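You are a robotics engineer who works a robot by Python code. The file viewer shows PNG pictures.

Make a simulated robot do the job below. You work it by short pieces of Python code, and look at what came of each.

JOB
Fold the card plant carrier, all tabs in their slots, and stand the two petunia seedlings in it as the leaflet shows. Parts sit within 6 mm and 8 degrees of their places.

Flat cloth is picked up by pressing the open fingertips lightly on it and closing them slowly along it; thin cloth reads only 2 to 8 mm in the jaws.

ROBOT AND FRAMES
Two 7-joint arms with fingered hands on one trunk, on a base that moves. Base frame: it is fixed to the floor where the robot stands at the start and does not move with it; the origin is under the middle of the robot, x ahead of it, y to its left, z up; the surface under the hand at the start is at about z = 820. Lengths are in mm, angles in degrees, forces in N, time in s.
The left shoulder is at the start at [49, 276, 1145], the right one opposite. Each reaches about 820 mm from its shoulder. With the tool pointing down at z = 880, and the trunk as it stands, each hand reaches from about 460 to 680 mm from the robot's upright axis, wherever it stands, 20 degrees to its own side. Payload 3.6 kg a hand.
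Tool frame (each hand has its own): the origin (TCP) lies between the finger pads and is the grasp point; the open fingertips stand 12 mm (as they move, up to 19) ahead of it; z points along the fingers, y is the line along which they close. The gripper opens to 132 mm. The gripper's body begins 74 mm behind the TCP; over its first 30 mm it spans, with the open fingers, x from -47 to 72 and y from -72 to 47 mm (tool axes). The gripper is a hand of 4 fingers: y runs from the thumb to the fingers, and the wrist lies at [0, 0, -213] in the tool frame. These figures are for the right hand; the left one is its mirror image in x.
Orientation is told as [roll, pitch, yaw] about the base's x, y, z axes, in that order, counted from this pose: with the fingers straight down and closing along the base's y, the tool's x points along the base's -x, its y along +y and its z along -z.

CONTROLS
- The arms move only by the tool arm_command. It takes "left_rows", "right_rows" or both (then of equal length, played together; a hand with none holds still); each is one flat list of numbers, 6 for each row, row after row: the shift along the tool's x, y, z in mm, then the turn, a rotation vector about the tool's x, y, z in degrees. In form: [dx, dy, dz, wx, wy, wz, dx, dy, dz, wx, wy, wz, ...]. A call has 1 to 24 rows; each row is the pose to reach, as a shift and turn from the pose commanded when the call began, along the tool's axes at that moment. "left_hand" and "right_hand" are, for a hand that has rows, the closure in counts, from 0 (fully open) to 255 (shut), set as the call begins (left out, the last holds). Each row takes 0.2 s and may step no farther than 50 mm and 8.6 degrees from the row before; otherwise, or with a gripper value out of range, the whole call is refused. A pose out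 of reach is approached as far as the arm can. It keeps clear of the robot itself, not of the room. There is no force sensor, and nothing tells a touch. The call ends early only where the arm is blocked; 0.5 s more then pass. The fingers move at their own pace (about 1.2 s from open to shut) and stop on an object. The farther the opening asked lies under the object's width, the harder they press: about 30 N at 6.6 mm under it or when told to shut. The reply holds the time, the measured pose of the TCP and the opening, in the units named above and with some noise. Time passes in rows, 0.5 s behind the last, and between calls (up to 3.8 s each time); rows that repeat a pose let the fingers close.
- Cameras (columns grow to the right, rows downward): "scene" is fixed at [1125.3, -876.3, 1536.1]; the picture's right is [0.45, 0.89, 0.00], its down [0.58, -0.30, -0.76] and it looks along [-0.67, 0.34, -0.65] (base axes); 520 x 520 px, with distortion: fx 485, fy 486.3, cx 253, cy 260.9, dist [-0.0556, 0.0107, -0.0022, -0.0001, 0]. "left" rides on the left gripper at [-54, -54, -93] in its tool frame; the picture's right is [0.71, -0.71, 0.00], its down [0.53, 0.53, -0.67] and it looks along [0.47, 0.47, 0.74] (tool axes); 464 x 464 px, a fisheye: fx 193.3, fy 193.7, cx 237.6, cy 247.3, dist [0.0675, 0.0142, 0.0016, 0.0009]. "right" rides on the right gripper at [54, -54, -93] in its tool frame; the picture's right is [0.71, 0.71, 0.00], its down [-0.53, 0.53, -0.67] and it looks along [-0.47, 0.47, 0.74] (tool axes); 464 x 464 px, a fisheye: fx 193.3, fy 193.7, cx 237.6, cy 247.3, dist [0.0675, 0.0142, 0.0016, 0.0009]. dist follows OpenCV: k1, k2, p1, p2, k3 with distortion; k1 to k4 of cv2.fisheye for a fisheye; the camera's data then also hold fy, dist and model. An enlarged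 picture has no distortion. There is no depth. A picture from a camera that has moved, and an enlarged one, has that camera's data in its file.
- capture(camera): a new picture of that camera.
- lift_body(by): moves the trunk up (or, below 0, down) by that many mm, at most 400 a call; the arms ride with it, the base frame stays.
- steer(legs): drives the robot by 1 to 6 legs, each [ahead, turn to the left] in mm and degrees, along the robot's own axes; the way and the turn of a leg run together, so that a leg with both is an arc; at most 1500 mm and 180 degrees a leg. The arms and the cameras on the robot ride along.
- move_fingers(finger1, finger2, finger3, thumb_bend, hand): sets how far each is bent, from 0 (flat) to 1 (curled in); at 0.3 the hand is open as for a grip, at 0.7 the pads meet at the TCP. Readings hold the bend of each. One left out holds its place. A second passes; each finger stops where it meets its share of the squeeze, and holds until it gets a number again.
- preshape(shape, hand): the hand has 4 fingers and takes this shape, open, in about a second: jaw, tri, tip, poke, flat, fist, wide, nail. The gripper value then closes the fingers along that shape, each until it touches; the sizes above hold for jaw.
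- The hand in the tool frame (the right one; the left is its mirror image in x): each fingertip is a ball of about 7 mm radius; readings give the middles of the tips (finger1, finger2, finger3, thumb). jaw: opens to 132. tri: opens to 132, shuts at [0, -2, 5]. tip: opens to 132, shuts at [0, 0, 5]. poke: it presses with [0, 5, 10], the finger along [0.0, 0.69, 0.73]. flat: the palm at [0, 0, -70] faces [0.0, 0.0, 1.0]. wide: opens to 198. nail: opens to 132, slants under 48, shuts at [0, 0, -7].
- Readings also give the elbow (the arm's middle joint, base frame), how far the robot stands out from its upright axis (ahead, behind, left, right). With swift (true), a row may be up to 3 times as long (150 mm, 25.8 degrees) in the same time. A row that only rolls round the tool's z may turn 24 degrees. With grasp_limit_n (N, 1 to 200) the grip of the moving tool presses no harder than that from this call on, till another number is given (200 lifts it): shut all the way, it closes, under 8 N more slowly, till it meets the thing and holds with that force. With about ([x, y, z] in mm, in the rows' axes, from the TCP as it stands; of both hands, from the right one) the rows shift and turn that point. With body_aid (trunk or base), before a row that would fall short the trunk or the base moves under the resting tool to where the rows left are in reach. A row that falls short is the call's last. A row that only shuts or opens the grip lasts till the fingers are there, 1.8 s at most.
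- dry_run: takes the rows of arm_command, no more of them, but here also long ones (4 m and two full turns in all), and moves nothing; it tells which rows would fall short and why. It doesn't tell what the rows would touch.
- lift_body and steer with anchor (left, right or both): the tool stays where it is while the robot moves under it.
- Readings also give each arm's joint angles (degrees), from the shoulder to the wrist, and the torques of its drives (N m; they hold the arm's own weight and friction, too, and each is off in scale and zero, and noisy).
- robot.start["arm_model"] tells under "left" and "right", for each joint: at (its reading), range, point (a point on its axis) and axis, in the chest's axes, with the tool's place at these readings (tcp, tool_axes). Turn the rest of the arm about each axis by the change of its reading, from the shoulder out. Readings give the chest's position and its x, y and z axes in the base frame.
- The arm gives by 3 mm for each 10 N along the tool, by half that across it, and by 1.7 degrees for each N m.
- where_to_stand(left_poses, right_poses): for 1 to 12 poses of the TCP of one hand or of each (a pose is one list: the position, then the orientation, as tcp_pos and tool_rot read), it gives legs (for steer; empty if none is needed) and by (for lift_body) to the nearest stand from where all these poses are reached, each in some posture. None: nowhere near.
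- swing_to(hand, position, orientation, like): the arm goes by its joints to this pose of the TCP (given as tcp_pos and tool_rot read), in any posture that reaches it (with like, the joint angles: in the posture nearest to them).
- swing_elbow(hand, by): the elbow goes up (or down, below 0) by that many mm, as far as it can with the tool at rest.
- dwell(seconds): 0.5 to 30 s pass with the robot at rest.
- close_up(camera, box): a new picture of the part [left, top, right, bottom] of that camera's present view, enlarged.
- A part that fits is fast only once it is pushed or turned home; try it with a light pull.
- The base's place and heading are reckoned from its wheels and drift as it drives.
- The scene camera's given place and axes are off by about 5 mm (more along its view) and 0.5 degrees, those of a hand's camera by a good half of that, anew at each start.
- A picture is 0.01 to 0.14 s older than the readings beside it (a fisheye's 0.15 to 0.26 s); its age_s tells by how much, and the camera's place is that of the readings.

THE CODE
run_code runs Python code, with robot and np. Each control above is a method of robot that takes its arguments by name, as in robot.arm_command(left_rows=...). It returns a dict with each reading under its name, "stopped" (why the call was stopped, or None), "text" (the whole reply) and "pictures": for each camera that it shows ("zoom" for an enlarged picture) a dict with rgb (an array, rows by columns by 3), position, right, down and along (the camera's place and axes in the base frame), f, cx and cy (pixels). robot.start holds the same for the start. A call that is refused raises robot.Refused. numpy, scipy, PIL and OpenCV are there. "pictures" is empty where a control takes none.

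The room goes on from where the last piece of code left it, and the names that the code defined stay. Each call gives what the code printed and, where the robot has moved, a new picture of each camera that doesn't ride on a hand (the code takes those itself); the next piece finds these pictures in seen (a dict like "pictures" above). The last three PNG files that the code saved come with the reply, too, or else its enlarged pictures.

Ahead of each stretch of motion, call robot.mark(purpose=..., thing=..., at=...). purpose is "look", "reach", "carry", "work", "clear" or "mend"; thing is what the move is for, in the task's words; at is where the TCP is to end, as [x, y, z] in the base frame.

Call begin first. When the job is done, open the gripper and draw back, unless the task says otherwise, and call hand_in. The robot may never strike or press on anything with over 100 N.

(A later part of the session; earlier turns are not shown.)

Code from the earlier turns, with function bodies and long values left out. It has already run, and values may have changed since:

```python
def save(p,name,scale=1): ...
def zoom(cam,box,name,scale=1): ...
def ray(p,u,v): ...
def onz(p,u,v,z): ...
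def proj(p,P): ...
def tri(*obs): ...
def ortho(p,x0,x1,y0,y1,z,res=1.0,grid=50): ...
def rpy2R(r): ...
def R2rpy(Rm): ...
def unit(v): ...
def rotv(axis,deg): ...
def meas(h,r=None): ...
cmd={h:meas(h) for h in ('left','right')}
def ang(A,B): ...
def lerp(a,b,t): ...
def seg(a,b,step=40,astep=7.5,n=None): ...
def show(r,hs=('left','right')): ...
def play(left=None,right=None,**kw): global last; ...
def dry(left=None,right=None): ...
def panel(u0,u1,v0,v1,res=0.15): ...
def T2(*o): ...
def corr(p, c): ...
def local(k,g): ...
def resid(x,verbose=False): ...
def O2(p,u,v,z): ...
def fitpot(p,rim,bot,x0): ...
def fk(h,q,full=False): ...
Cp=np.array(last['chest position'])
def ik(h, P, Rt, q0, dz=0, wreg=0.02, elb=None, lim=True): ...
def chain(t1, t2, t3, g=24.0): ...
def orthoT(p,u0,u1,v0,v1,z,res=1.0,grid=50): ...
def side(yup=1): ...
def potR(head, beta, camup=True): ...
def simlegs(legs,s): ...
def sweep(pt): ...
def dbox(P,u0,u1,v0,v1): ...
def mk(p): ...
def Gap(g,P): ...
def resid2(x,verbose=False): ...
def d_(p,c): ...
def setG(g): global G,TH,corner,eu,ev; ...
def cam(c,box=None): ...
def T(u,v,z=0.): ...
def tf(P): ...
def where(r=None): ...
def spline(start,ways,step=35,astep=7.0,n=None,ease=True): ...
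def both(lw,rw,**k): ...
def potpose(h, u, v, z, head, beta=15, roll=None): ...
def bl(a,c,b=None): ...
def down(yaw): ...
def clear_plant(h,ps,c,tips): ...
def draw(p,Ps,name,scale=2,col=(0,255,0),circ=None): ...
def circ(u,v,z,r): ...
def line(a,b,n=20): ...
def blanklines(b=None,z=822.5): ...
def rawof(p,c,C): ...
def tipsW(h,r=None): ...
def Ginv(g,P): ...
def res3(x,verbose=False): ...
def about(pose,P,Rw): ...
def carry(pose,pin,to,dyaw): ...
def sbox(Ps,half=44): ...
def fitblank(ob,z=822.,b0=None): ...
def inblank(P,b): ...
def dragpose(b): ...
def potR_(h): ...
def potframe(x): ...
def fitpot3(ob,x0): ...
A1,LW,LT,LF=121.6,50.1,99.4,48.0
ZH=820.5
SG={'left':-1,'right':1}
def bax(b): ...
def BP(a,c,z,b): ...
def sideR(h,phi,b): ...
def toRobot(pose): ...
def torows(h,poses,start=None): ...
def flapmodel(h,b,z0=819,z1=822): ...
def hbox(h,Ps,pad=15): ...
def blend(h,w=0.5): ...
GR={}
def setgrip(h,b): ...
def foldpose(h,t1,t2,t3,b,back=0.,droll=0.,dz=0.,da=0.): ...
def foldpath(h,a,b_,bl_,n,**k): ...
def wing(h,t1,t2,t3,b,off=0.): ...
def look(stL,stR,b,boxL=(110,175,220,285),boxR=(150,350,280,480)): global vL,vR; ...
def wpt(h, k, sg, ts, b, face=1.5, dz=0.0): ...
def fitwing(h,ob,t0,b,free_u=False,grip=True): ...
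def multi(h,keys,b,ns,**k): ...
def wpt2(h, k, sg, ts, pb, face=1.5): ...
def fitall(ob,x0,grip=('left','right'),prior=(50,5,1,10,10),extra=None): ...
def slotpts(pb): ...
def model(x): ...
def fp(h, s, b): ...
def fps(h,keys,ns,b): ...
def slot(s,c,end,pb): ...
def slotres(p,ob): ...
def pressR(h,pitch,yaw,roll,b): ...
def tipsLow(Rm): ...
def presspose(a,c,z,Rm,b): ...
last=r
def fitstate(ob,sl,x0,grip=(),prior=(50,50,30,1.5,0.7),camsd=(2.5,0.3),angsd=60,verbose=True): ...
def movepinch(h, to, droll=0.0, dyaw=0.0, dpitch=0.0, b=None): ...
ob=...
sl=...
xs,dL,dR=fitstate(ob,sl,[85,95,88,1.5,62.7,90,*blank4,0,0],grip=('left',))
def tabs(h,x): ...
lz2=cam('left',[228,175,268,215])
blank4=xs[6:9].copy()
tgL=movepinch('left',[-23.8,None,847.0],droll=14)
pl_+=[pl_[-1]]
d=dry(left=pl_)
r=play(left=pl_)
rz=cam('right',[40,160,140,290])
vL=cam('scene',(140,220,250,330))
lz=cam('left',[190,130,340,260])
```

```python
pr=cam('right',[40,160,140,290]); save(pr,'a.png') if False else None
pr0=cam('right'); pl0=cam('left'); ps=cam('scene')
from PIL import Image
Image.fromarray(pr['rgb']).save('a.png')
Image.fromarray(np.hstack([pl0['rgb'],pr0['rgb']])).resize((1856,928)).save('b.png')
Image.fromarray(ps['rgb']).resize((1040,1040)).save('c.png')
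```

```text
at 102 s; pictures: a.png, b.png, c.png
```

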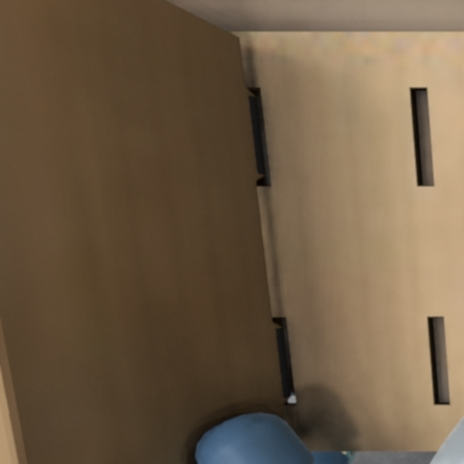

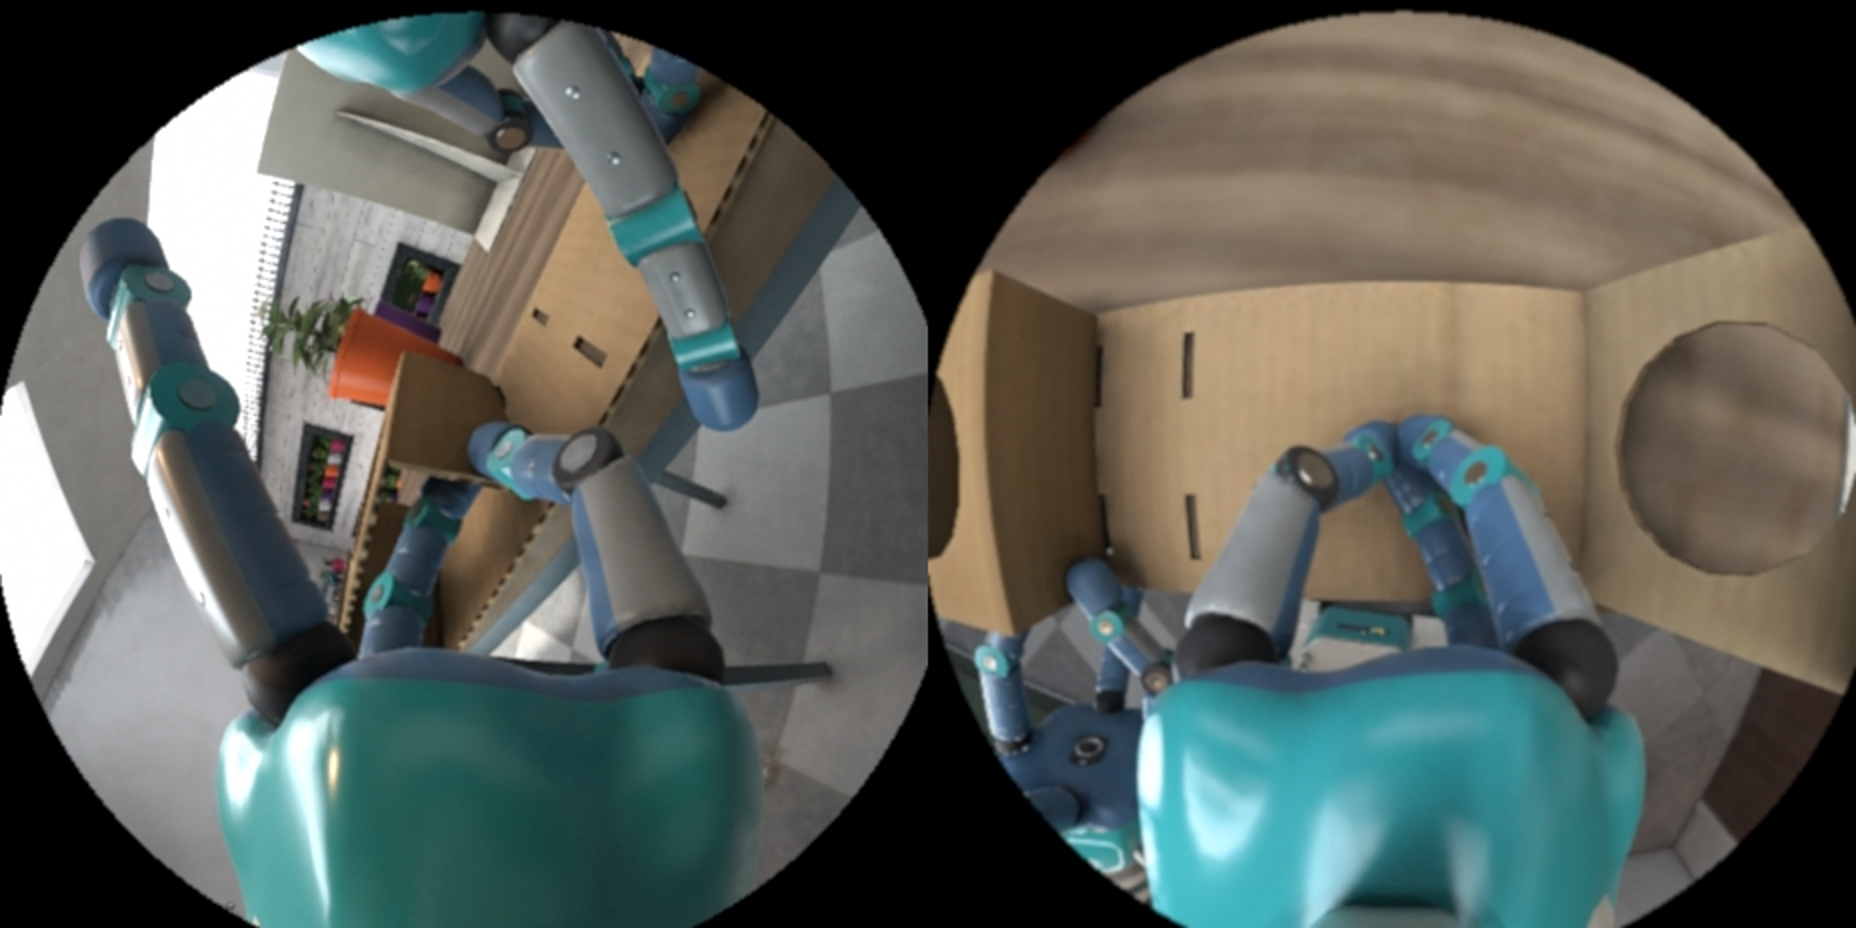

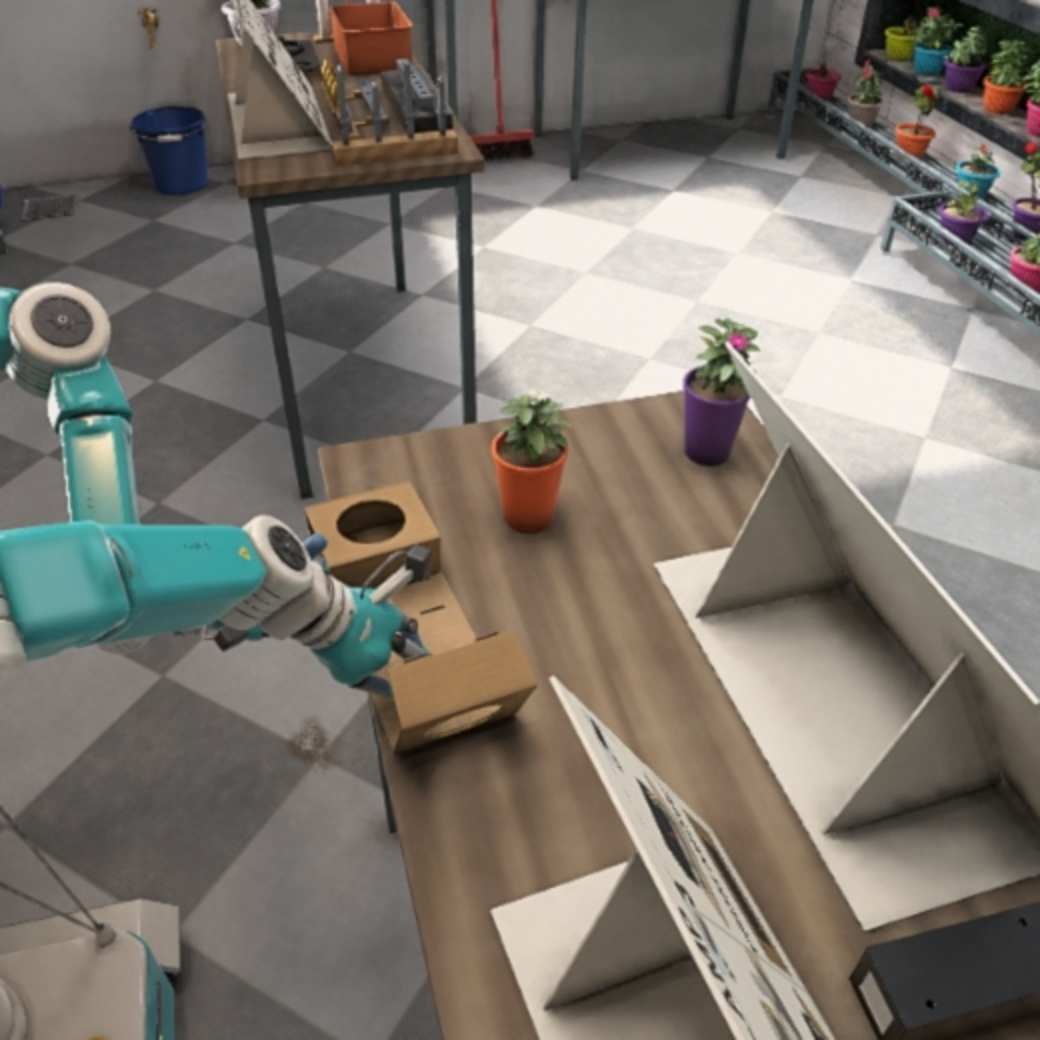

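```python
p=movepinch('left',[-23.0,None,841.0])
robot.mark(purpose='work',thing='left tabs of the card plant carrier, into their slots',at=[float(x) for x in p[0]])
print(p[0]-cmd['left'][0])
r=play(left=seg(cmd['left'],p,n=3)+[p])
t=tipsW('left'); print(inblank((t[1]+t[3])/2,blank4), inblank(t[1],blank4), inblank(t[3],blank4))
pr=cam('right',[40,160,140,290]); save(pr,'a.png',2)
pl=cam('left',[170,140,310,280]); save(pl,'b.png',2)
```

```text
[-0.5  0.  -5.3]
t 102.6 stopped None
left [ 436.6 -708.7  841.7] [ 79.6 -67.5  -3.4] err [-2.3 -0.   0.5] 0.2 gap 91.3 q [  72.9   23.4 -108.4   90.   -16.4  -88.8 -165.7]
[-23.3 -46.2 842.2] [-28.7 -44.6 844.6] [-17.9 -47.8 839.8]
at 103 s; pictures: scene, a.png, b.png
```

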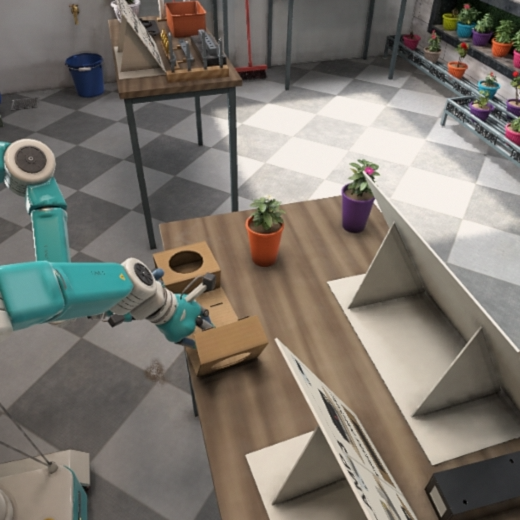

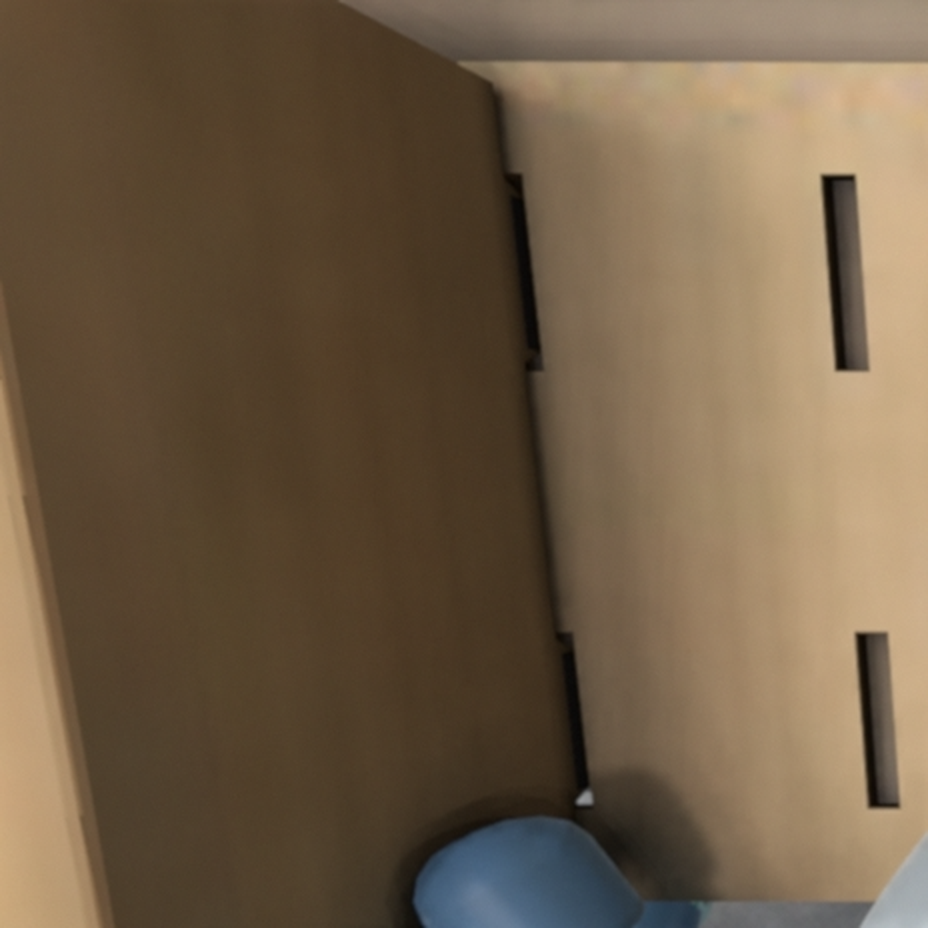

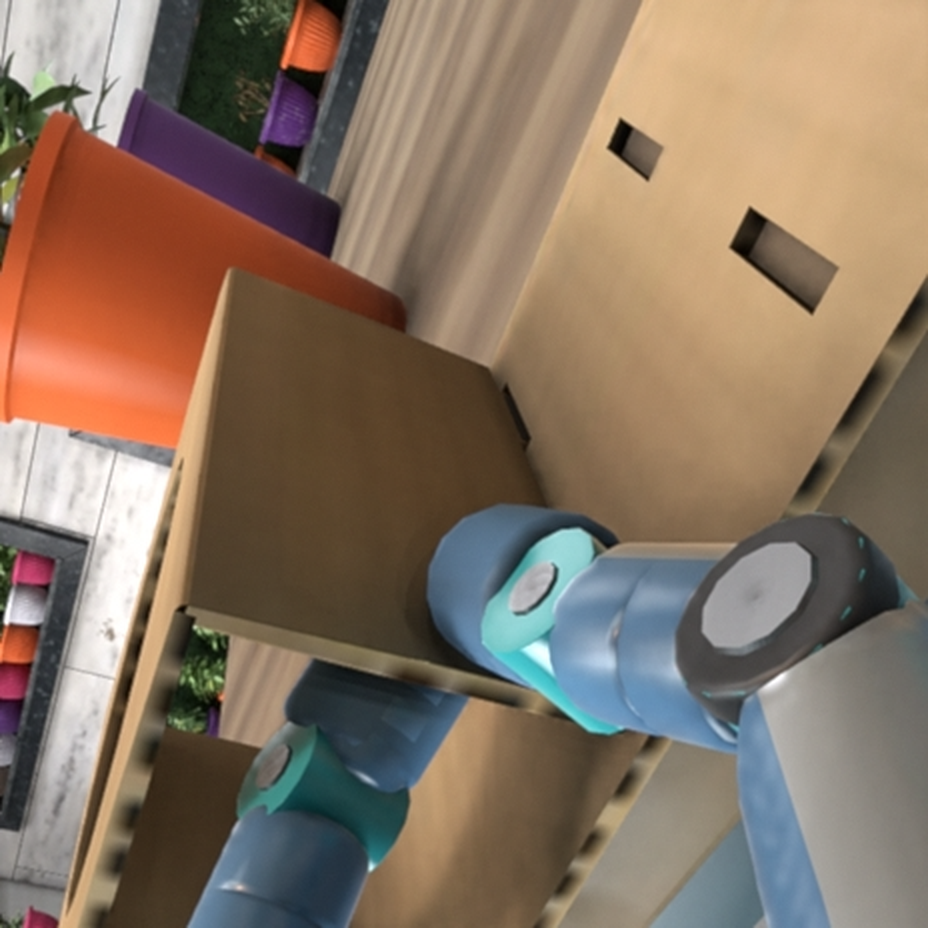

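```python
p=(cmd['left'][0]+[0,0,-3.5],cmd['left'][1])
robot.mark(purpose='work',thing='left tabs of the card plant carrier, pushed home',at=[float(x) for x in p[0]])
r=play(left=seg(cmd['left'],p,n=2)+[p])
t=tipsW('left'); print(inblank((t[1]+t[3])/2,blank4), inblank(t[1],blank4), inblank(t[3],blank4))
pr=cam('right',[40,160,140,290]); save(pr,'a.png',2)
pl=cam('left',[170,140,310,280]); save(pl,'b.png',2)
print({k:v for k,v in r.items() if 'torq' in k})
```

```text
t 103.4 stopped None
left [ 437.9 -709.3  840.9] [ 80.3 -67.7  -3.9] err [-1.  -0.6  3.2] 0.3 gap 91.5 q [  74.6   22.3 -111.1   89.2  -14.7  -89.3 -163. ]
[-21.9 -46.7 841.4] [-27.3 -45.1 843.9] [-16.5 -48.3 839. ]
{'left_joint torques': [7.73, 2.0, 3.95, -0.94, 0.8, 0.67, 0.03], 'right_joint torques': [10.56, 3.08, 2.61, -1.8, 0.32, 0.18, -0.04]}
at 103 s; pictures: scene, a.png, b.png
```

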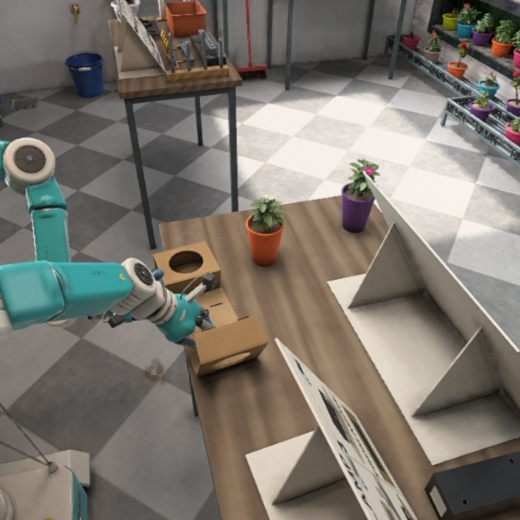

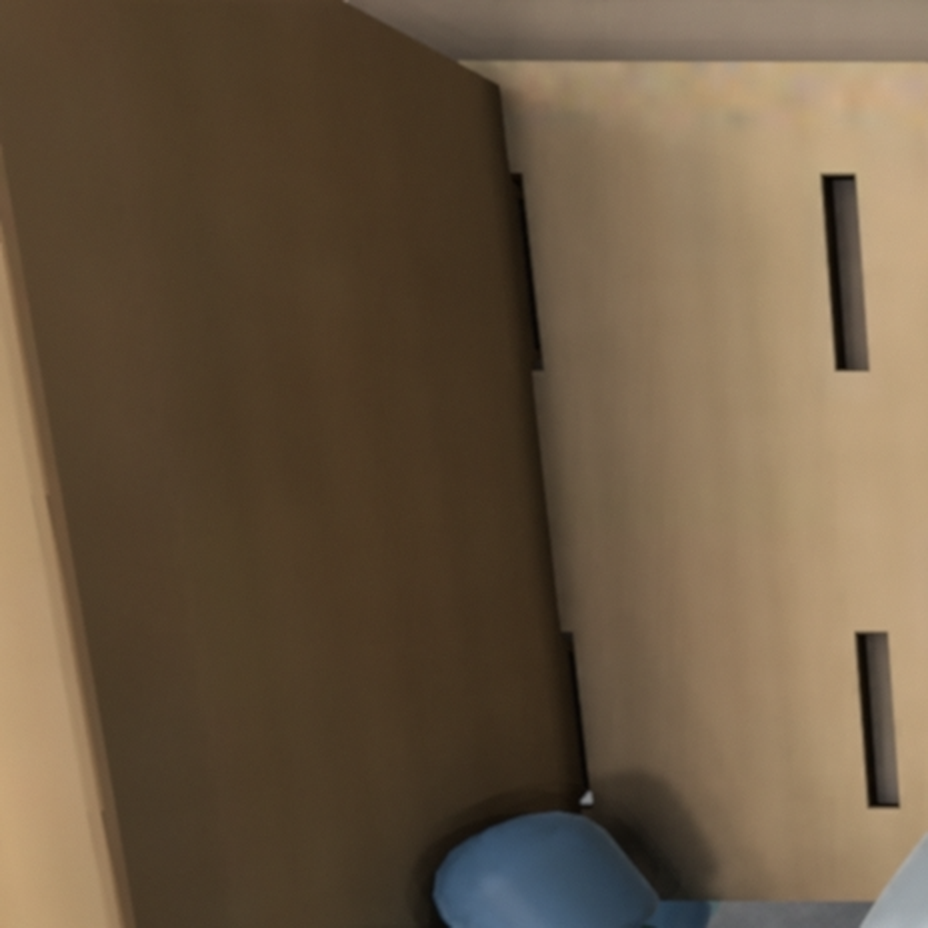

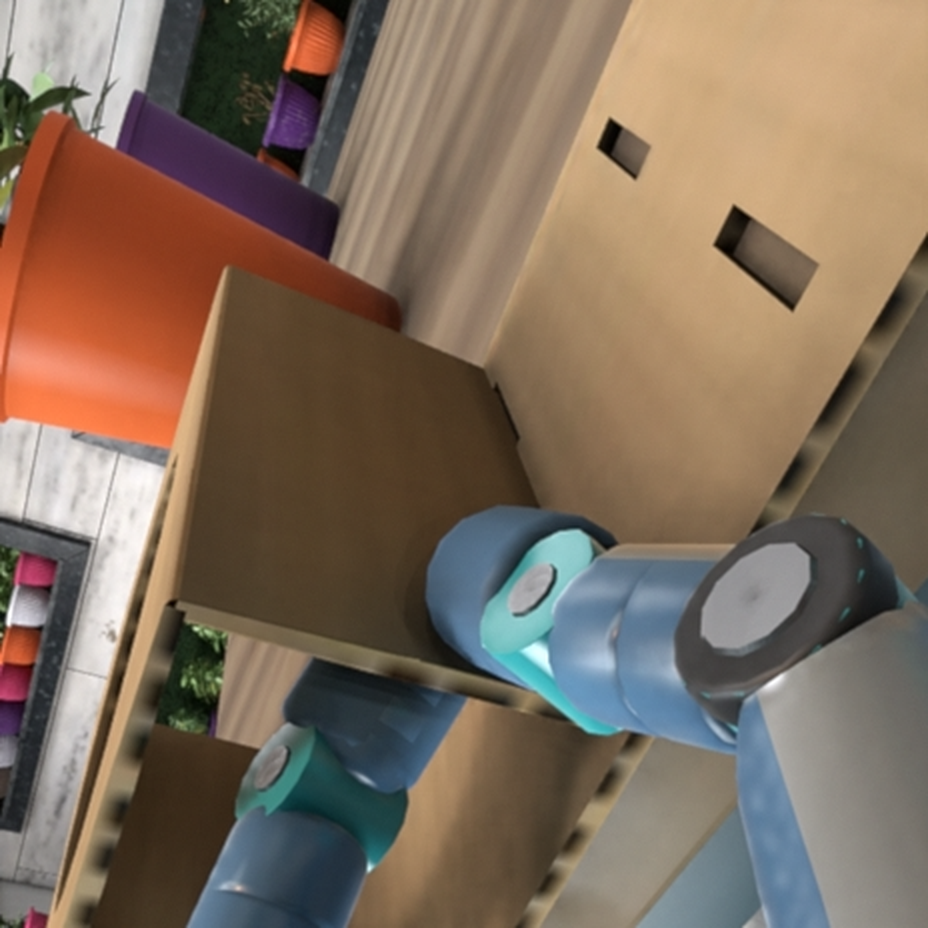

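```python
p=(cmd['left'][0]+[0.8*np.cos(np.radians(-5)),0,6.5],cmd['left'][1])
robot.mark(purpose='work',thing='left tabs of the card plant carrier, light pull to try them',at=[float(x) for x in p[0]])
r=play(left=seg(cmd['left'],p,n=2)+[p])
t=tipsW('left'); print(inblank((t[1]+t[3])/2,blank4), inblank(t[1],blank4), inblank(t[3],blank4))
pr=cam('right',[40,160,140,290]); save(pr,'a.png',2)
pl=cam('left',[170,140,310,280]); save(pl,'b.png',2)
print({k:v for k,v in r.items() if 'torq' in k})
```

```text
t 104.2 stopped None
left [ 438.3 -709.9  841.7] [ 79.3 -67.5  -2.9] err [-1.4 -1.2 -2.5] 0.2 gap 91.5 q [  77.2   21.5 -114.1   89.9  -11.6  -90.2 -160.5]
[-21.5 -47.3 842.2] [-26.9 -45.7 844.6] [-16.1 -48.8 839.8]
{'left_joint torques': [12.29, 3.13, 5.94, -0.93, -0.79, -0.41, -0.02], 'right_joint torques': [10.79, 3.49, 2.51, -1.63, 0.27, 0.31, -0.04]}
at 104 s; pictures: scene, a.png, b.png
```

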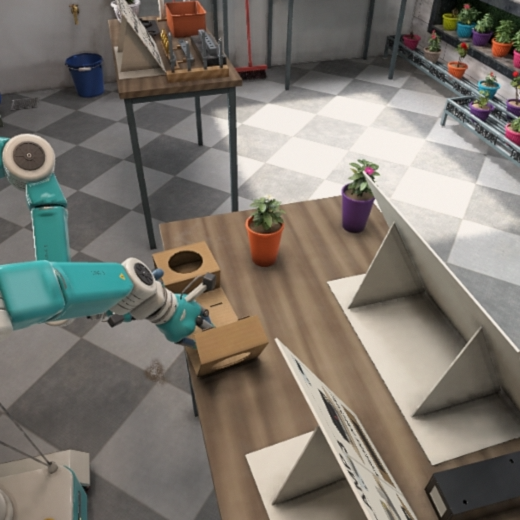

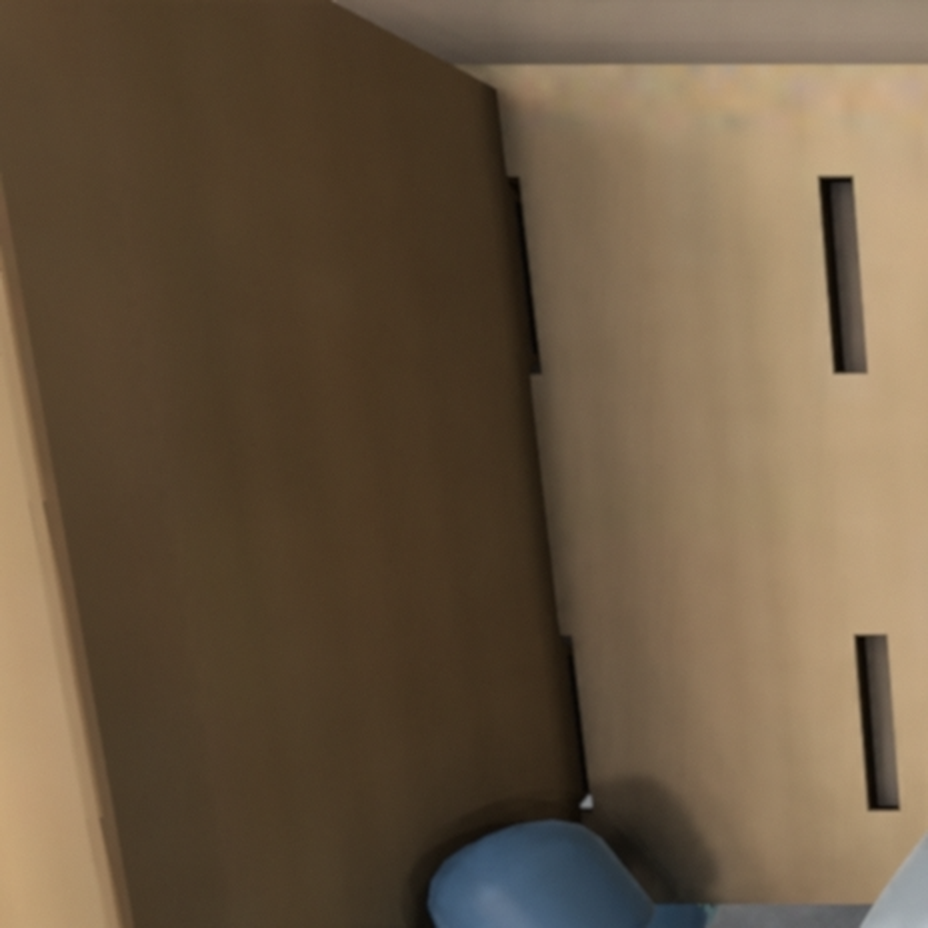

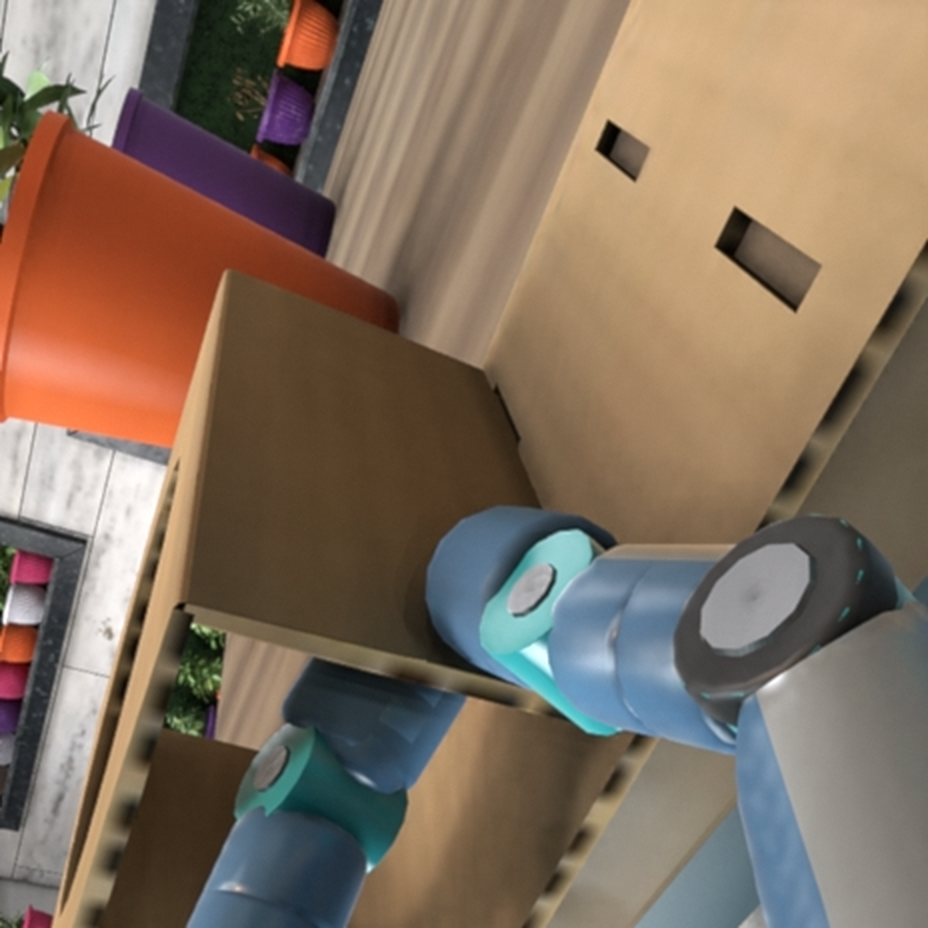

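```python
b=blank4
def tcppose(h,a,c,z,pitch,roll,yaw=0,b=None):
    b=blank4 if b is None else b
    return BP(a,c,z,b),pressR(h,pitch,yaw,roll,b)
L0=meas('left'); L1=(L0[0]-30*L0[1][:,2]+[0,0,2],L0[1])
Lw=[L1,tcppose('left',-48,-72,900,32,300),tcppose('left',-70,-15,918,75,312),tcppose('left',-72,2,912,90,315)]
print(inblank(L0[0],b), [round(ang(a[1],c[1])) for a,c in zip([L0]+Lw,Lw)])
GR['right']=dict(off=np.array([0,1.5,5.0]),g=27.,c=-46.5)
s0=[1.5,62.7,89.9]
Rw=[tcppose('right',100,-45,866,52,225),tcppose('right',108,-90,890,40,215),tcppose('right',160,-95,915,12,172),fp('right',s0+[0,0,0,0,36],b)]
print(inblank(meas('right')[0],b), inblank(Rw[-1][0],b))
dry(left=Lw,right=Rw)
keys=[s0+[0],[30,72,90,10],[60,82,90,18],[82,88,90,20],[90,90,90,20]]
dry(right=Rw+[fp('right',k,b) for k in keys])
for h,W in (('left',Lw),('right',Rw+[fp('right',k,b) for k in keys])):
    q=np.array(last[h+'_joint angles'])
    for w in W:
        q,e,el=ik(h,*toRobot(w),q); print(h,q.round(0),round(e,1),el.round(0))
print(last['chest position'] if 'chest position' in last else [k for k in last], Cp)
```

```text
[-21.2 -52.6 841.7] [0, 29, 45, 15]
[101.8 -11.2 835.3] [191.3 -87.5 924.4]
left hand would fall short: row 3, 4 (row 3: joint 3, 7 at its end (1 is at the shoulder); short by 36.0 mm and 25.0 degrees; another posture of the arm reaches the last pose; with body_aid the robot looks for a place from which the rows are in reach)
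left fingertips at the last pose, as now bent (base frame): [[471.0, -585.0, 930.0], [386.0, -646.0, 906.0], [311.0, -719.0, 930.0], [394.0, -656.0, 908.0]]
right fingertips at the last pose, as now bent (base frame): [[654.0, -756.0, 921.0], [646.0, -758.0, 923.0], [556.0, -768.0, 967.0], [650.0, -757.0, 931.0]]
right hand would fall short: row 8, 9 (row 8: the arm would meet the robot's body; short by 10.0 mm and 6.0 degrees; the last pose is in reach with the trunk moved by -50.0 mm; with body_aid the robot looks for a place from which the rows are in reach)
right fingertips at the last pose, as now bent (base frame): [[478.0, -704.0, 850.0], [482.0, -708.0, 843.0], [513.0, -727.0, 750.0], [474.0, -705.0, 840.0]]
left [  78.   22. -114.   97.  -12.  -96. -162.] 0.0 [ 349.  302. 1052.]
left [ 100.   32. -111.  108.   32.  -79. -172.] 0.0 [ 356.  314. 1189.]
left [ 126.   26. -147.  102.   56.  -16. -172.] 116.0 [ 317.  254. 1309.]
left [ 122.   29. -147.  100.   50.   -7. -172.] 178.0 [ 327.  279. 1291.]
right [ 109.   20. -123.   82.   66.  -38. -126.] 0.0 [ 351. -238. 1218.]
right [ 106.   28. -116.  103.   37.  -57.  -95.] 0.0 [ 354. -284. 1216.]
right [  85.   38. -107.  112.   -7.  -81.  -50.] 0.0 [ 348. -368. 1121.]
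right [  77.   41. -105.  109.  -25.  -83.  -31.] 0.0 [ 334. -396. 1088.]
right [  78.   39. -104.  101.  -23.  -77.  -30.] 0.0 [ 339. -384. 1089.]
right [  92.   25. -116.   97.   -9.  -85.  -69.] 0.0 [ 362. -292. 1135.]
right [  98.    6. -126.   85.    5.  -85. -106.] 0.0 [ 350. -190. 1132.]
right [  96.   -5. -135.   73.   11.  -83. -130.] 0.0 [ 329. -143. 1102.]
right [  94.   -8. -138.   69.   13.  -81. -138.] 0.0 [ 321. -132. 1087.]
[394.9, -1283.0, 1129.2] [   8.9   -0.1 1122.8]
at 104 s; pictures: scene
```

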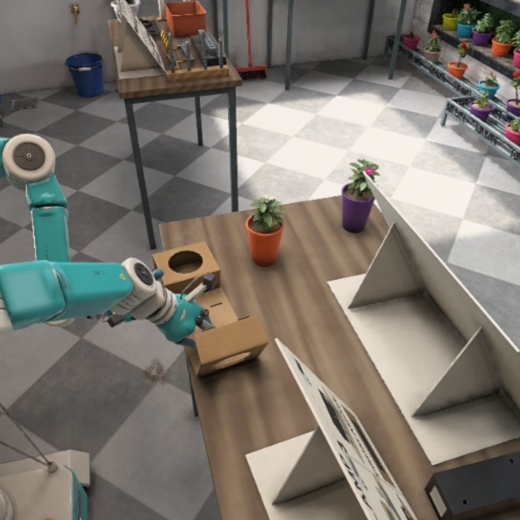

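```python
for roll in (270,225):
    Lw=[L1,tcppose('left',-48,-72,900,32,(294*2+roll)/3),tcppose('left',-70,-15,918,75,(294+roll*5)/6),tcppose('left',-72,2,912,90,roll),tcppose('left',-72,2,886,90,roll)]
    RW=Rw+[fp('right',k,b) for k in keys]
    print('roll',roll)
    dry(left=Lw+[Lw[-1]]*(len(RW)-len(Lw)),right=RW)
    q=np.array(last['left_joint angles'])
    for w in Lw:
        q,e,el=ik('left',*toRobot(w),q); print(q.round(0),round(e,1),el.round(0))
```

```text
roll 270
left hand would fall short: row 3, 4, 5, 6, 7, 8, 9 (row 3: joint 3, 7 at its end (1 is at the shoulder); short by 27.0 mm and 19.0 degrees; another posture of the arm reaches the last pose; with body_aid the robot looks for a place from which the rows are in reach)
left fingertips at the last pose, as now bent (base frame): [[400.0, -548.0, 904.0], [383.0, -651.0, 880.0], [382.0, -756.0, 904.0], [396.0, -652.0, 882.0]]
right fingertips at the last pose, as now bent (base frame): [[478.0, -704.0, 850.0], [482.0, -708.0, 843.0], [513.0, -727.0, 750.0], [474.0, -705.0, 840.0]]
[  78.   22. -114.   97.  -12.  -96. -162.] 0.0 [ 349.  302. 1052.]
[  86.   35.  -95.  109.   25.  -87. -172.] 0.0 [ 353.  351. 1125.]
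[ 123.   29. -137.   95.   90.  -30. -172.] 83.2 [ 324.  273. 1297.]
[ 110.   37. -118.   93.   90.  -48. -172.] 144.0 [ 340.  326. 1249.]
[ 110.   35. -122.   92.   90.  -43. -172.] 139.6 [ 344.  315. 1243.]
roll 225
left hand would fall short: row 4, 5, 6, 7, 8, 9 (row 4: joint 7 at its end (1 is at the shoulder); short by 17.0 mm and 18.0 degrees; another posture of the arm reaches the last pose; with body_aid the robot looks for a place from which the rows are in reach)
left fingertips at the last pose, as now bent (base frame): [[324.0, -572.0, 904.0], [385.0, -657.0, 880.0], [458.0, -732.0, 904.0], [395.0, -649.0, 882.0]]
right fingertips at the last pose, as now bent (base frame): [[478.0, -704.0, 850.0], [482.0, -708.0, 843.0], [513.0, -727.0, 750.0], [474.0, -705.0, 840.0]]
[  78.   22. -114.   97.  -12.  -96. -162.] 0.0 [ 349.  302. 1052.]
[  81.   36.  -90.  109.   22.  -89. -162.] 0.0 [ 349.  359. 1103.]
[  95.   36.  -90.   71.   89.  -71. -172.] 0.9 [ 354.  339. 1179.]
[  88.   29.  -76.   54.   90.  -85. -172.] 26.5 [ 360.  314. 1139.]
[  87.   29.  -78.   54.   90.  -82. -172.] 27.0 [ 360.  312. 1128.]
at 104 s; pictures: scene
```

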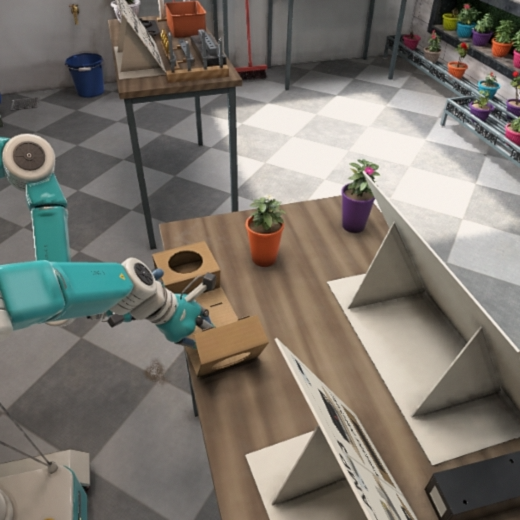

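```python
def lowpose(a,c,z,pitch=60,roll=225,off=np.array([30,30,9.]),b=None,yaw=0):
    b=blank4 if b is None else b
    Rm=pressR('left',pitch,yaw,roll,b); return BP(a,c,z,b)-Rm@off,Rm
Lh=lowpose(-72,10,895)
print(inblank(Lh[0],b), [inblank(Lh[0]+Lh[1]@np.array(t),b) for t in ([-73,0,5],[0,60,9],[60,0,9],[0,-73,5],[-54,-54,-93],[104,0,-18])])
Lw=[L1,tcppose('left',-45,-78,900,22,272),tcppose('left',-66,-25,945,48,238),(Lh[0]+[0,0,22],Lh[1])]
dry(left=Lw+[lowpose(-72,10,875)]*(len(RW)-len(Lw)),right=RW)
q=np.array(last['left_joint angles'])
for w in Lw+[lowpose(-72,10,875)]:
    q,e,el=ik('left',*toRobot(w),q); print(q.round(0),round(e,1),el.round(0))
path=spline(L0,Lw)
for w in path: print([inblank(w[0]+w[1]@np.array(t),b).round(0).tolist() for t in ([-104,0,-18],[0,19,10],[104,0,-18],[0,-19,10])])
```

```text
[-72.   42.2 924. ] [array([-123.6,   89.4,  945.5]), array([-114.4,   10. ,  895. ]), array([-29.6,  10. , 895. ]), array([-20.4,  89.4, 945.5]), array([ -72. ,   61.9, 1042.7]), array([  1.5, -30.4, 902.8])]
every row is in reach
left fingertips at the last pose, as now bent (base frame): [[326.0, -551.0, 956.0], [389.0, -613.0, 896.0], [461.0, -691.0, 883.0], [398.0, -607.0, 902.0]]
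right fingertips at the last pose, as now bent (base frame): [[478.0, -704.0, 850.0], [482.0, -708.0, 843.0], [513.0, -727.0, 750.0], [474.0, -705.0, 840.0]]
[  78.   22. -114.   97.  -12.  -96. -162.] 0.0 [ 349.  302. 1052.]
[  80.   33.  -95.  109.   10.  -95. -158.] 0.0 [ 350.  347. 1088.]
[  78.   39.  -69.   98.   42.  -85. -155.] 0.0 [ 342.  382. 1104.]
[  80.   32.  -62.   69.   55.  -80. -164.] 0.0 [ 353.  342. 1107.]
[  77.   31.  -63.   68.   52.  -77. -163.] 0.0 [ 351.  341. 1086.]
[[13.0, -97.0, 942.0], [-40.0, -68.0, 851.0], [-67.0, -100.0, 750.0], [-6.0, -74.0, 837.0]]
[[4.0, -92.0, 951.0], [-46.0, -70.0, 856.0], [-66.0, -108.0, 756.0], [-10.0, -75.0, 844.0]]
[[-7.0, -84.0, 965.0], [-51.0, -70.0, 865.0], [-63.0, -115.0, 767.0], [-15.0, -74.0, 856.0]]
[[-19.0, -74.0, 980.0], [-56.0, -70.0, 877.0], [-58.0, -123.0, 782.0], [-19.0, -73.0, 871.0]]
[[-31.0, -64.0, 995.0], [-61.0, -69.0, 889.0], [-53.0, -129.0, 798.0], [-23.0, -71.0, 886.0]]
[[-44.0, -54.0, 1005.0], [-65.0, -68.0, 899.0], [-47.0, -135.0, 813.0], [-27.0, -68.0, 898.0]]
[[-59.0, -42.0, 1013.0], [-69.0, -66.0, 907.0], [-40.0, -137.0, 829.0], [-31.0, -63.0, 909.0]]
[[-73.0, -29.0, 1019.0], [-73.0, -61.0, 915.0], [-34.0, -136.0, 845.0], [-36.0, -56.0, 920.0]]
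[[-87.0, -15.0, 1023.0], [-77.0, -54.0, 922.0], [-28.0, -131.0, 861.0], [-40.0, -46.0, 930.0]]
[[-101.0, 1.0, 1024.0], [-80.0, -45.0, 927.0], [-22.0, -123.0, 877.0], [-45.0, -35.0, 937.0]]
[[-113.0, 16.0, 1022.0], [-82.0, -35.0, 930.0], [-16.0, -113.0, 890.0], [-48.0, -22.0, 942.0]]
[[-123.0, 31.0, 1016.0], [-82.0, -24.0, 931.0], [-10.0, -100.0, 901.0], [-50.0, -8.0, 944.0]]
[[-131.0, 51.0, 1010.0], [-83.0, -7.0, 931.0], [-5.0, -80.0, 910.0], [-53.0, 11.0, 945.0]]
[[-139.0, 74.0, 1004.0], [-84.0, 14.0, 931.0], [-1.0, -56.0, 918.0], [-56.0, 35.0, 944.0]]
[[-146.0, 97.0, 998.0], [-85.0, 36.0, 931.0], [2.0, -30.0, 925.0], [-59.0, 59.0, 944.0]]
at 104 s; pictures: scene
```

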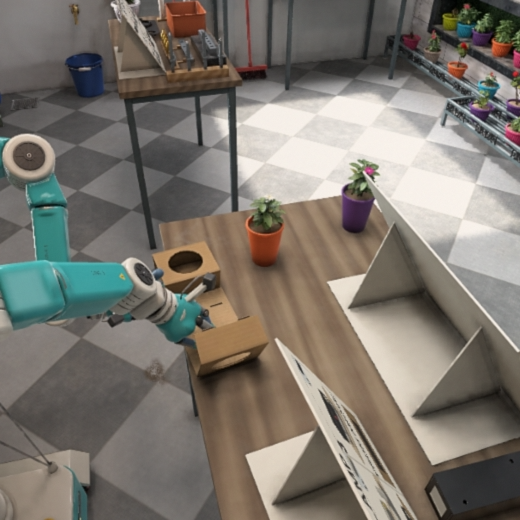

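```python
robot.mark(purpose='clear',thing='left flap of the card plant carrier',at=[float(x) for x in L1[0]])
last=robot.move_fingers(finger2=0.62,thumb_bend=0.62,hand='left'); show(last)
print(last['left_fingertips'],last['left_bend'])
pr=cam('right',[40,160,140,290]); save(pr,'a.png',2)
pl=cam('left',[150,120,330,300]); save(pl,'b.png',2)
```

```text
t 105.2 stopped None
left [ 437.6 -708.3  843.4] [ 79.4 -67.4  -3.1] err [-2.1  0.4 -0.8] 0.3 gap 93.2 q [  77.3   21.5 -114.1   90.   -11.6  -90.1 -160.6]
right [ 564.3 -679.1  835.3] [ -26.5   24.1 -145.8] err [0.6 1.9 4.7] 0.4 gap 0.0 q [ 102.6   13.8 -123.8   65.1   79.4  -33.6 -142.5]
[[-103.7, 0.0, -18.3], [0.5, 19.6, 4.7], [103.8, 0.1, -17.9], [-0.4, -20.3, 5.0]] [0.0, 0.62, 0.0, 0.61]
at 105 s; pictures: scene, a.png, b.png
```

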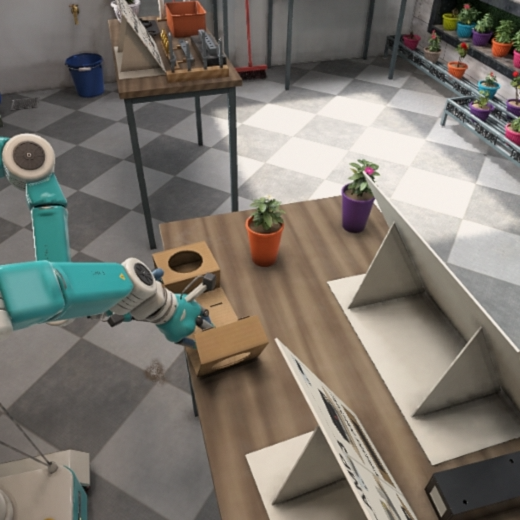

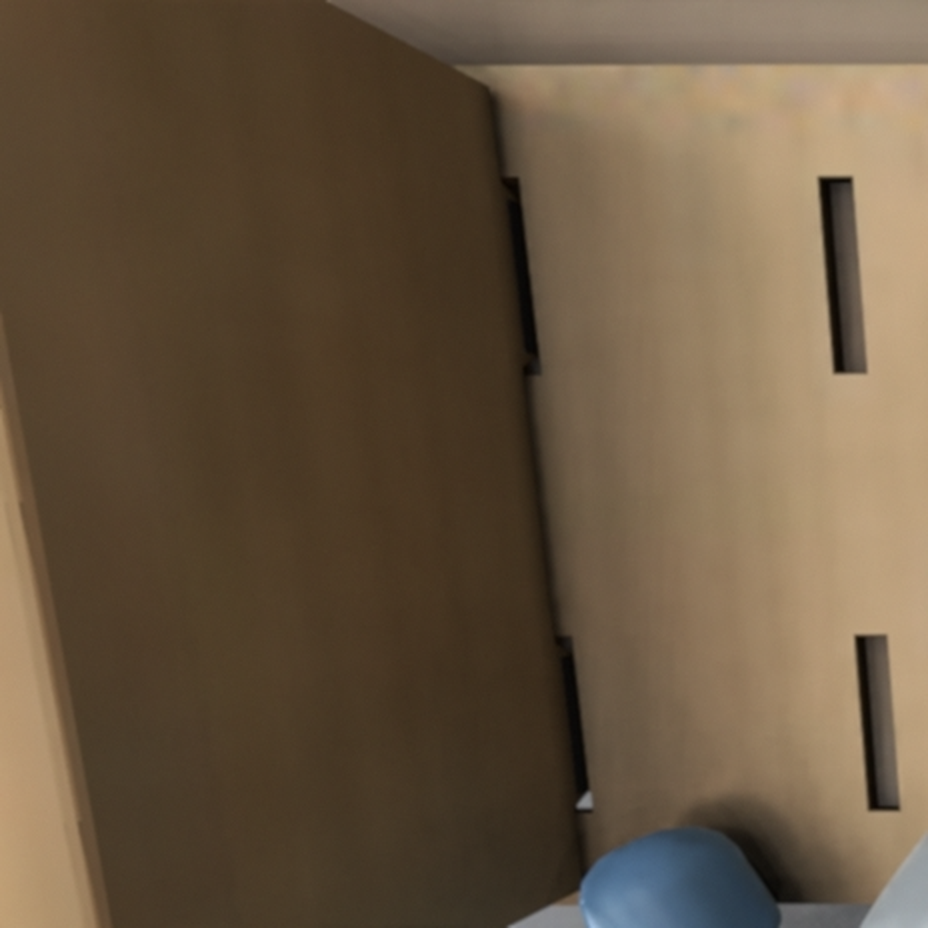

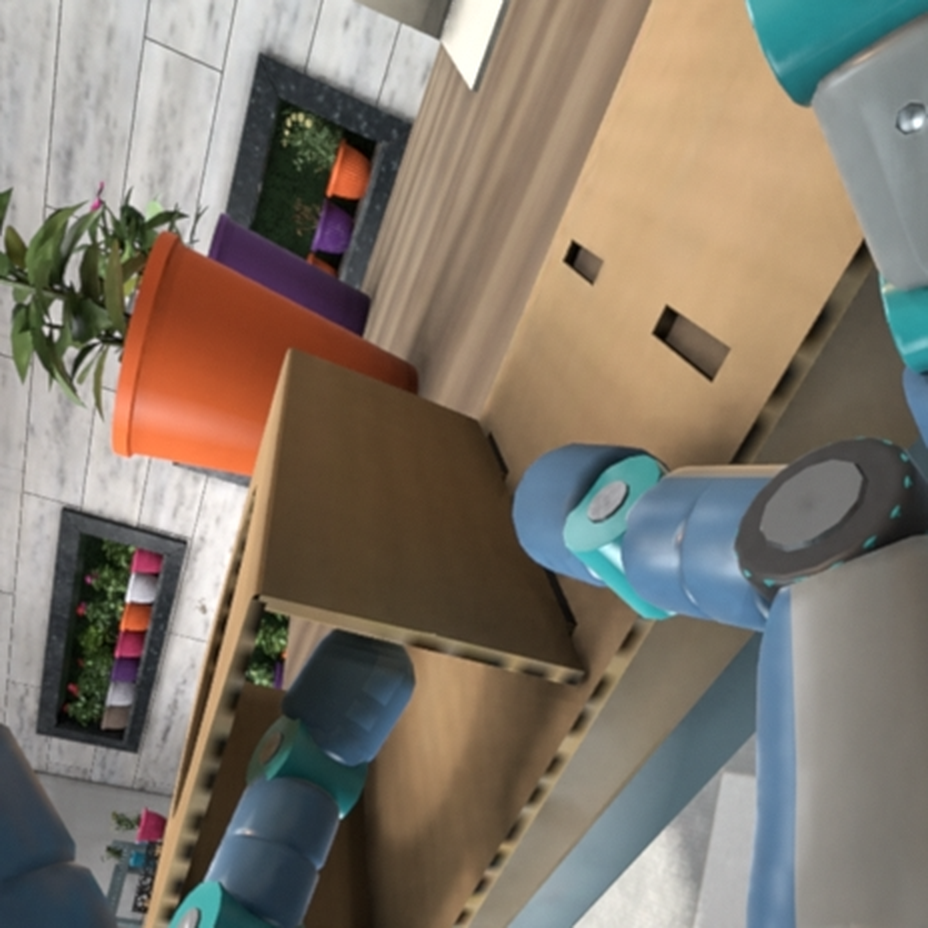

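```python
L0=cmd['left']; L1=(L0[0]-38*L0[1][:,2],L0[1])
Lw=[L1,tcppose('left',-45,-84,900,22,272),tcppose('left',-66,-25,936,48,238),(Lh[0]+[0,0,2],Lh[1])]
lp=spline(L0,Lw)
rp=[cmd['right']]*2+spline(cmd['right'],Rw,n=len(lp)-2)
n=max(len(lp),len(rp)); lp=lp+[lp[-1]]*(n-len(lp)); print(len(lp),len(rp))
# clearance of the right finger tips and knuckles while leaving
for w in rp: print([inblank(w[0]+w[1]@np.array(t),b).round(0).tolist() for t in ([0,0,5],[-99,0,-13],[55,0,-50],[0,-55,-50])])
r=dry(left=lp,right=rp)
```

```text
16 16
[[101.0, -10.0, 827.0], [31.0, -78.0, 801.0], [140.0, -10.0, 894.0], [63.0, -10.0, 894.0]]
[[101.0, -10.0, 827.0], [31.0, -78.0, 801.0], [140.0, -10.0, 894.0], [63.0, -10.0, 894.0]]
[[100.0, -29.0, 850.0], [30.0, -96.0, 823.0], [139.0, -31.0, 917.0], [61.0, -31.0, 917.0]]
[[101.0, -49.0, 867.0], [29.0, -113.0, 837.0], [141.0, -55.0, 933.0], [63.0, -53.0, 935.0]]
[[104.0, -73.0, 879.0], [28.0, -130.0, 848.0], [147.0, -87.0, 942.0], [70.0, -81.0, 948.0]]
[[108.0, -86.0, 887.0], [27.0, -136.0, 855.0], [153.0, -108.0, 946.0], [77.0, -100.0, 957.0]]
[[112.0, -89.0, 893.0], [26.0, -132.0, 866.0], [162.0, -117.0, 946.0], [88.0, -105.0, 965.0]]
[[119.0, -90.0, 898.0], [27.0, -128.0, 878.0], [172.0, -125.0, 943.0], [100.0, -111.0, 970.0]]
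[[127.0, -91.0, 902.0], [32.0, -123.0, 889.0], [182.0, -131.0, 938.0], [115.0, -116.0, 974.0]]
[[136.0, -91.0, 905.0], [39.0, -117.0, 901.0], [193.0, -137.0, 933.0], [130.0, -121.0, 977.0]]
[[145.0, -91.0, 909.0], [47.0, -112.0, 913.0], [202.0, -141.0, 927.0], [146.0, -126.0, 978.0]]
[[155.0, -91.0, 912.0], [57.0, -107.0, 925.0], [211.0, -144.0, 921.0], [160.0, -130.0, 979.0]]
[[164.0, -90.0, 916.0], [67.0, -104.0, 937.0], [218.0, -145.0, 915.0], [174.0, -134.0, 979.0]]
[[173.0, -88.0, 919.0], [78.0, -103.0, 948.0], [227.0, -144.0, 910.0], [189.0, -136.0, 978.0]]
[[183.0, -85.0, 922.0], [90.0, -102.0, 959.0], [234.0, -141.0, 905.0], [203.0, -137.0, 976.0]]
[[191.0, -83.0, 924.0], [102.0, -100.0, 968.0], [241.0, -138.0, 900.0], [215.0, -138.0, 974.0]]
every row is in reach
left fingertips at the last pose, as now bent (base frame): [[326.0, -551.0, 978.0], [380.0, -620.0, 915.0], [461.0, -691.0, 905.0], [410.0, -598.0, 929.0]]
right fingertips at the last pose, as now bent (base frame): [[654.0, -756.0, 921.0], [646.0, -758.0, 923.0], [556.0, -768.0, 967.0], [650.0, -757.0, 931.0]]
at 105 s; pictures: scene
```

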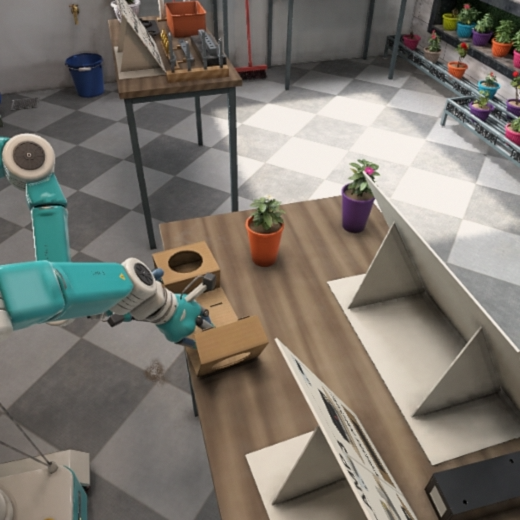

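```python
lp=spline(L0,Lw); rp=[cmd['right']]*4+spline(cmd['right'],Rw,n=14); print(len(lp),len(rp))
robot.mark(purpose='reach',thing='right end flap of the card plant carrier (left hand over the folded left box to hold it)',at=[float(x) for x in Rw[-1][0]])
r=play(left=lp,right=rp)
if not r['stopped']:
    last=robot.move_fingers(finger1=0.3,finger2=0.38,finger3=0.38,thumb_bend=0.3,hand='left')
    print(last['left_fingertips'],last['left_bend'])
    print([inblank(t,b).round(1) for t in tipsW('left')])
pl=cam('left'); pr=cam('right'); ps=cam('scene',[130,220,290,380])
x=np.r_[90,90,90,1.5,62.7,89.9,blank4,0,0]
holeL=np.array([BP(-72+35.7*np.cos(a),35.7*np.sin(a),872.5,b) for a in np.linspace(0,2*np.pi,40)])
draw(pl,model(x)+[holeL],'a.png'); draw(pr,model(x),'b.png'); draw(ps,model(x)+[holeL],'c.png');
```

```text
15 18
t 109.8 stopped None
left [ 395.2 -612.7  925.8] [-22.2 -20.7 134.1] err [-0.5 -1.6 -0.2] 0.2 gap 93.6 q [  81.4   33.3  -69.3   69.8   58.   -74.8 -161.2]
right [ 645.5 -763.2  924.5] [-89.8 -25.5 175.1] err [-1.6 -0.5  0.1] 0.4 gap 0.0 q [  81.3   39.1 -111.2  108.2  -22.5  -85.1  -26.9]
[[-73.4, 0.0, 5.1], [-0.3, 58.5, 5.0], [73.3, 0.4, 3.8], [-0.2, -70.6, 6.8]] [0.29, 0.38, 0.3, 0.31]
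[array([-124.1,   88.3,  947.5]), array([-114. ,    7.7,  900.8]), array([-20.9,  -2.7, 896.3]), array([-22.4,  87.2, 945. ])]
at 111 s; pictures: scene, a.png, b.png, c.png
```

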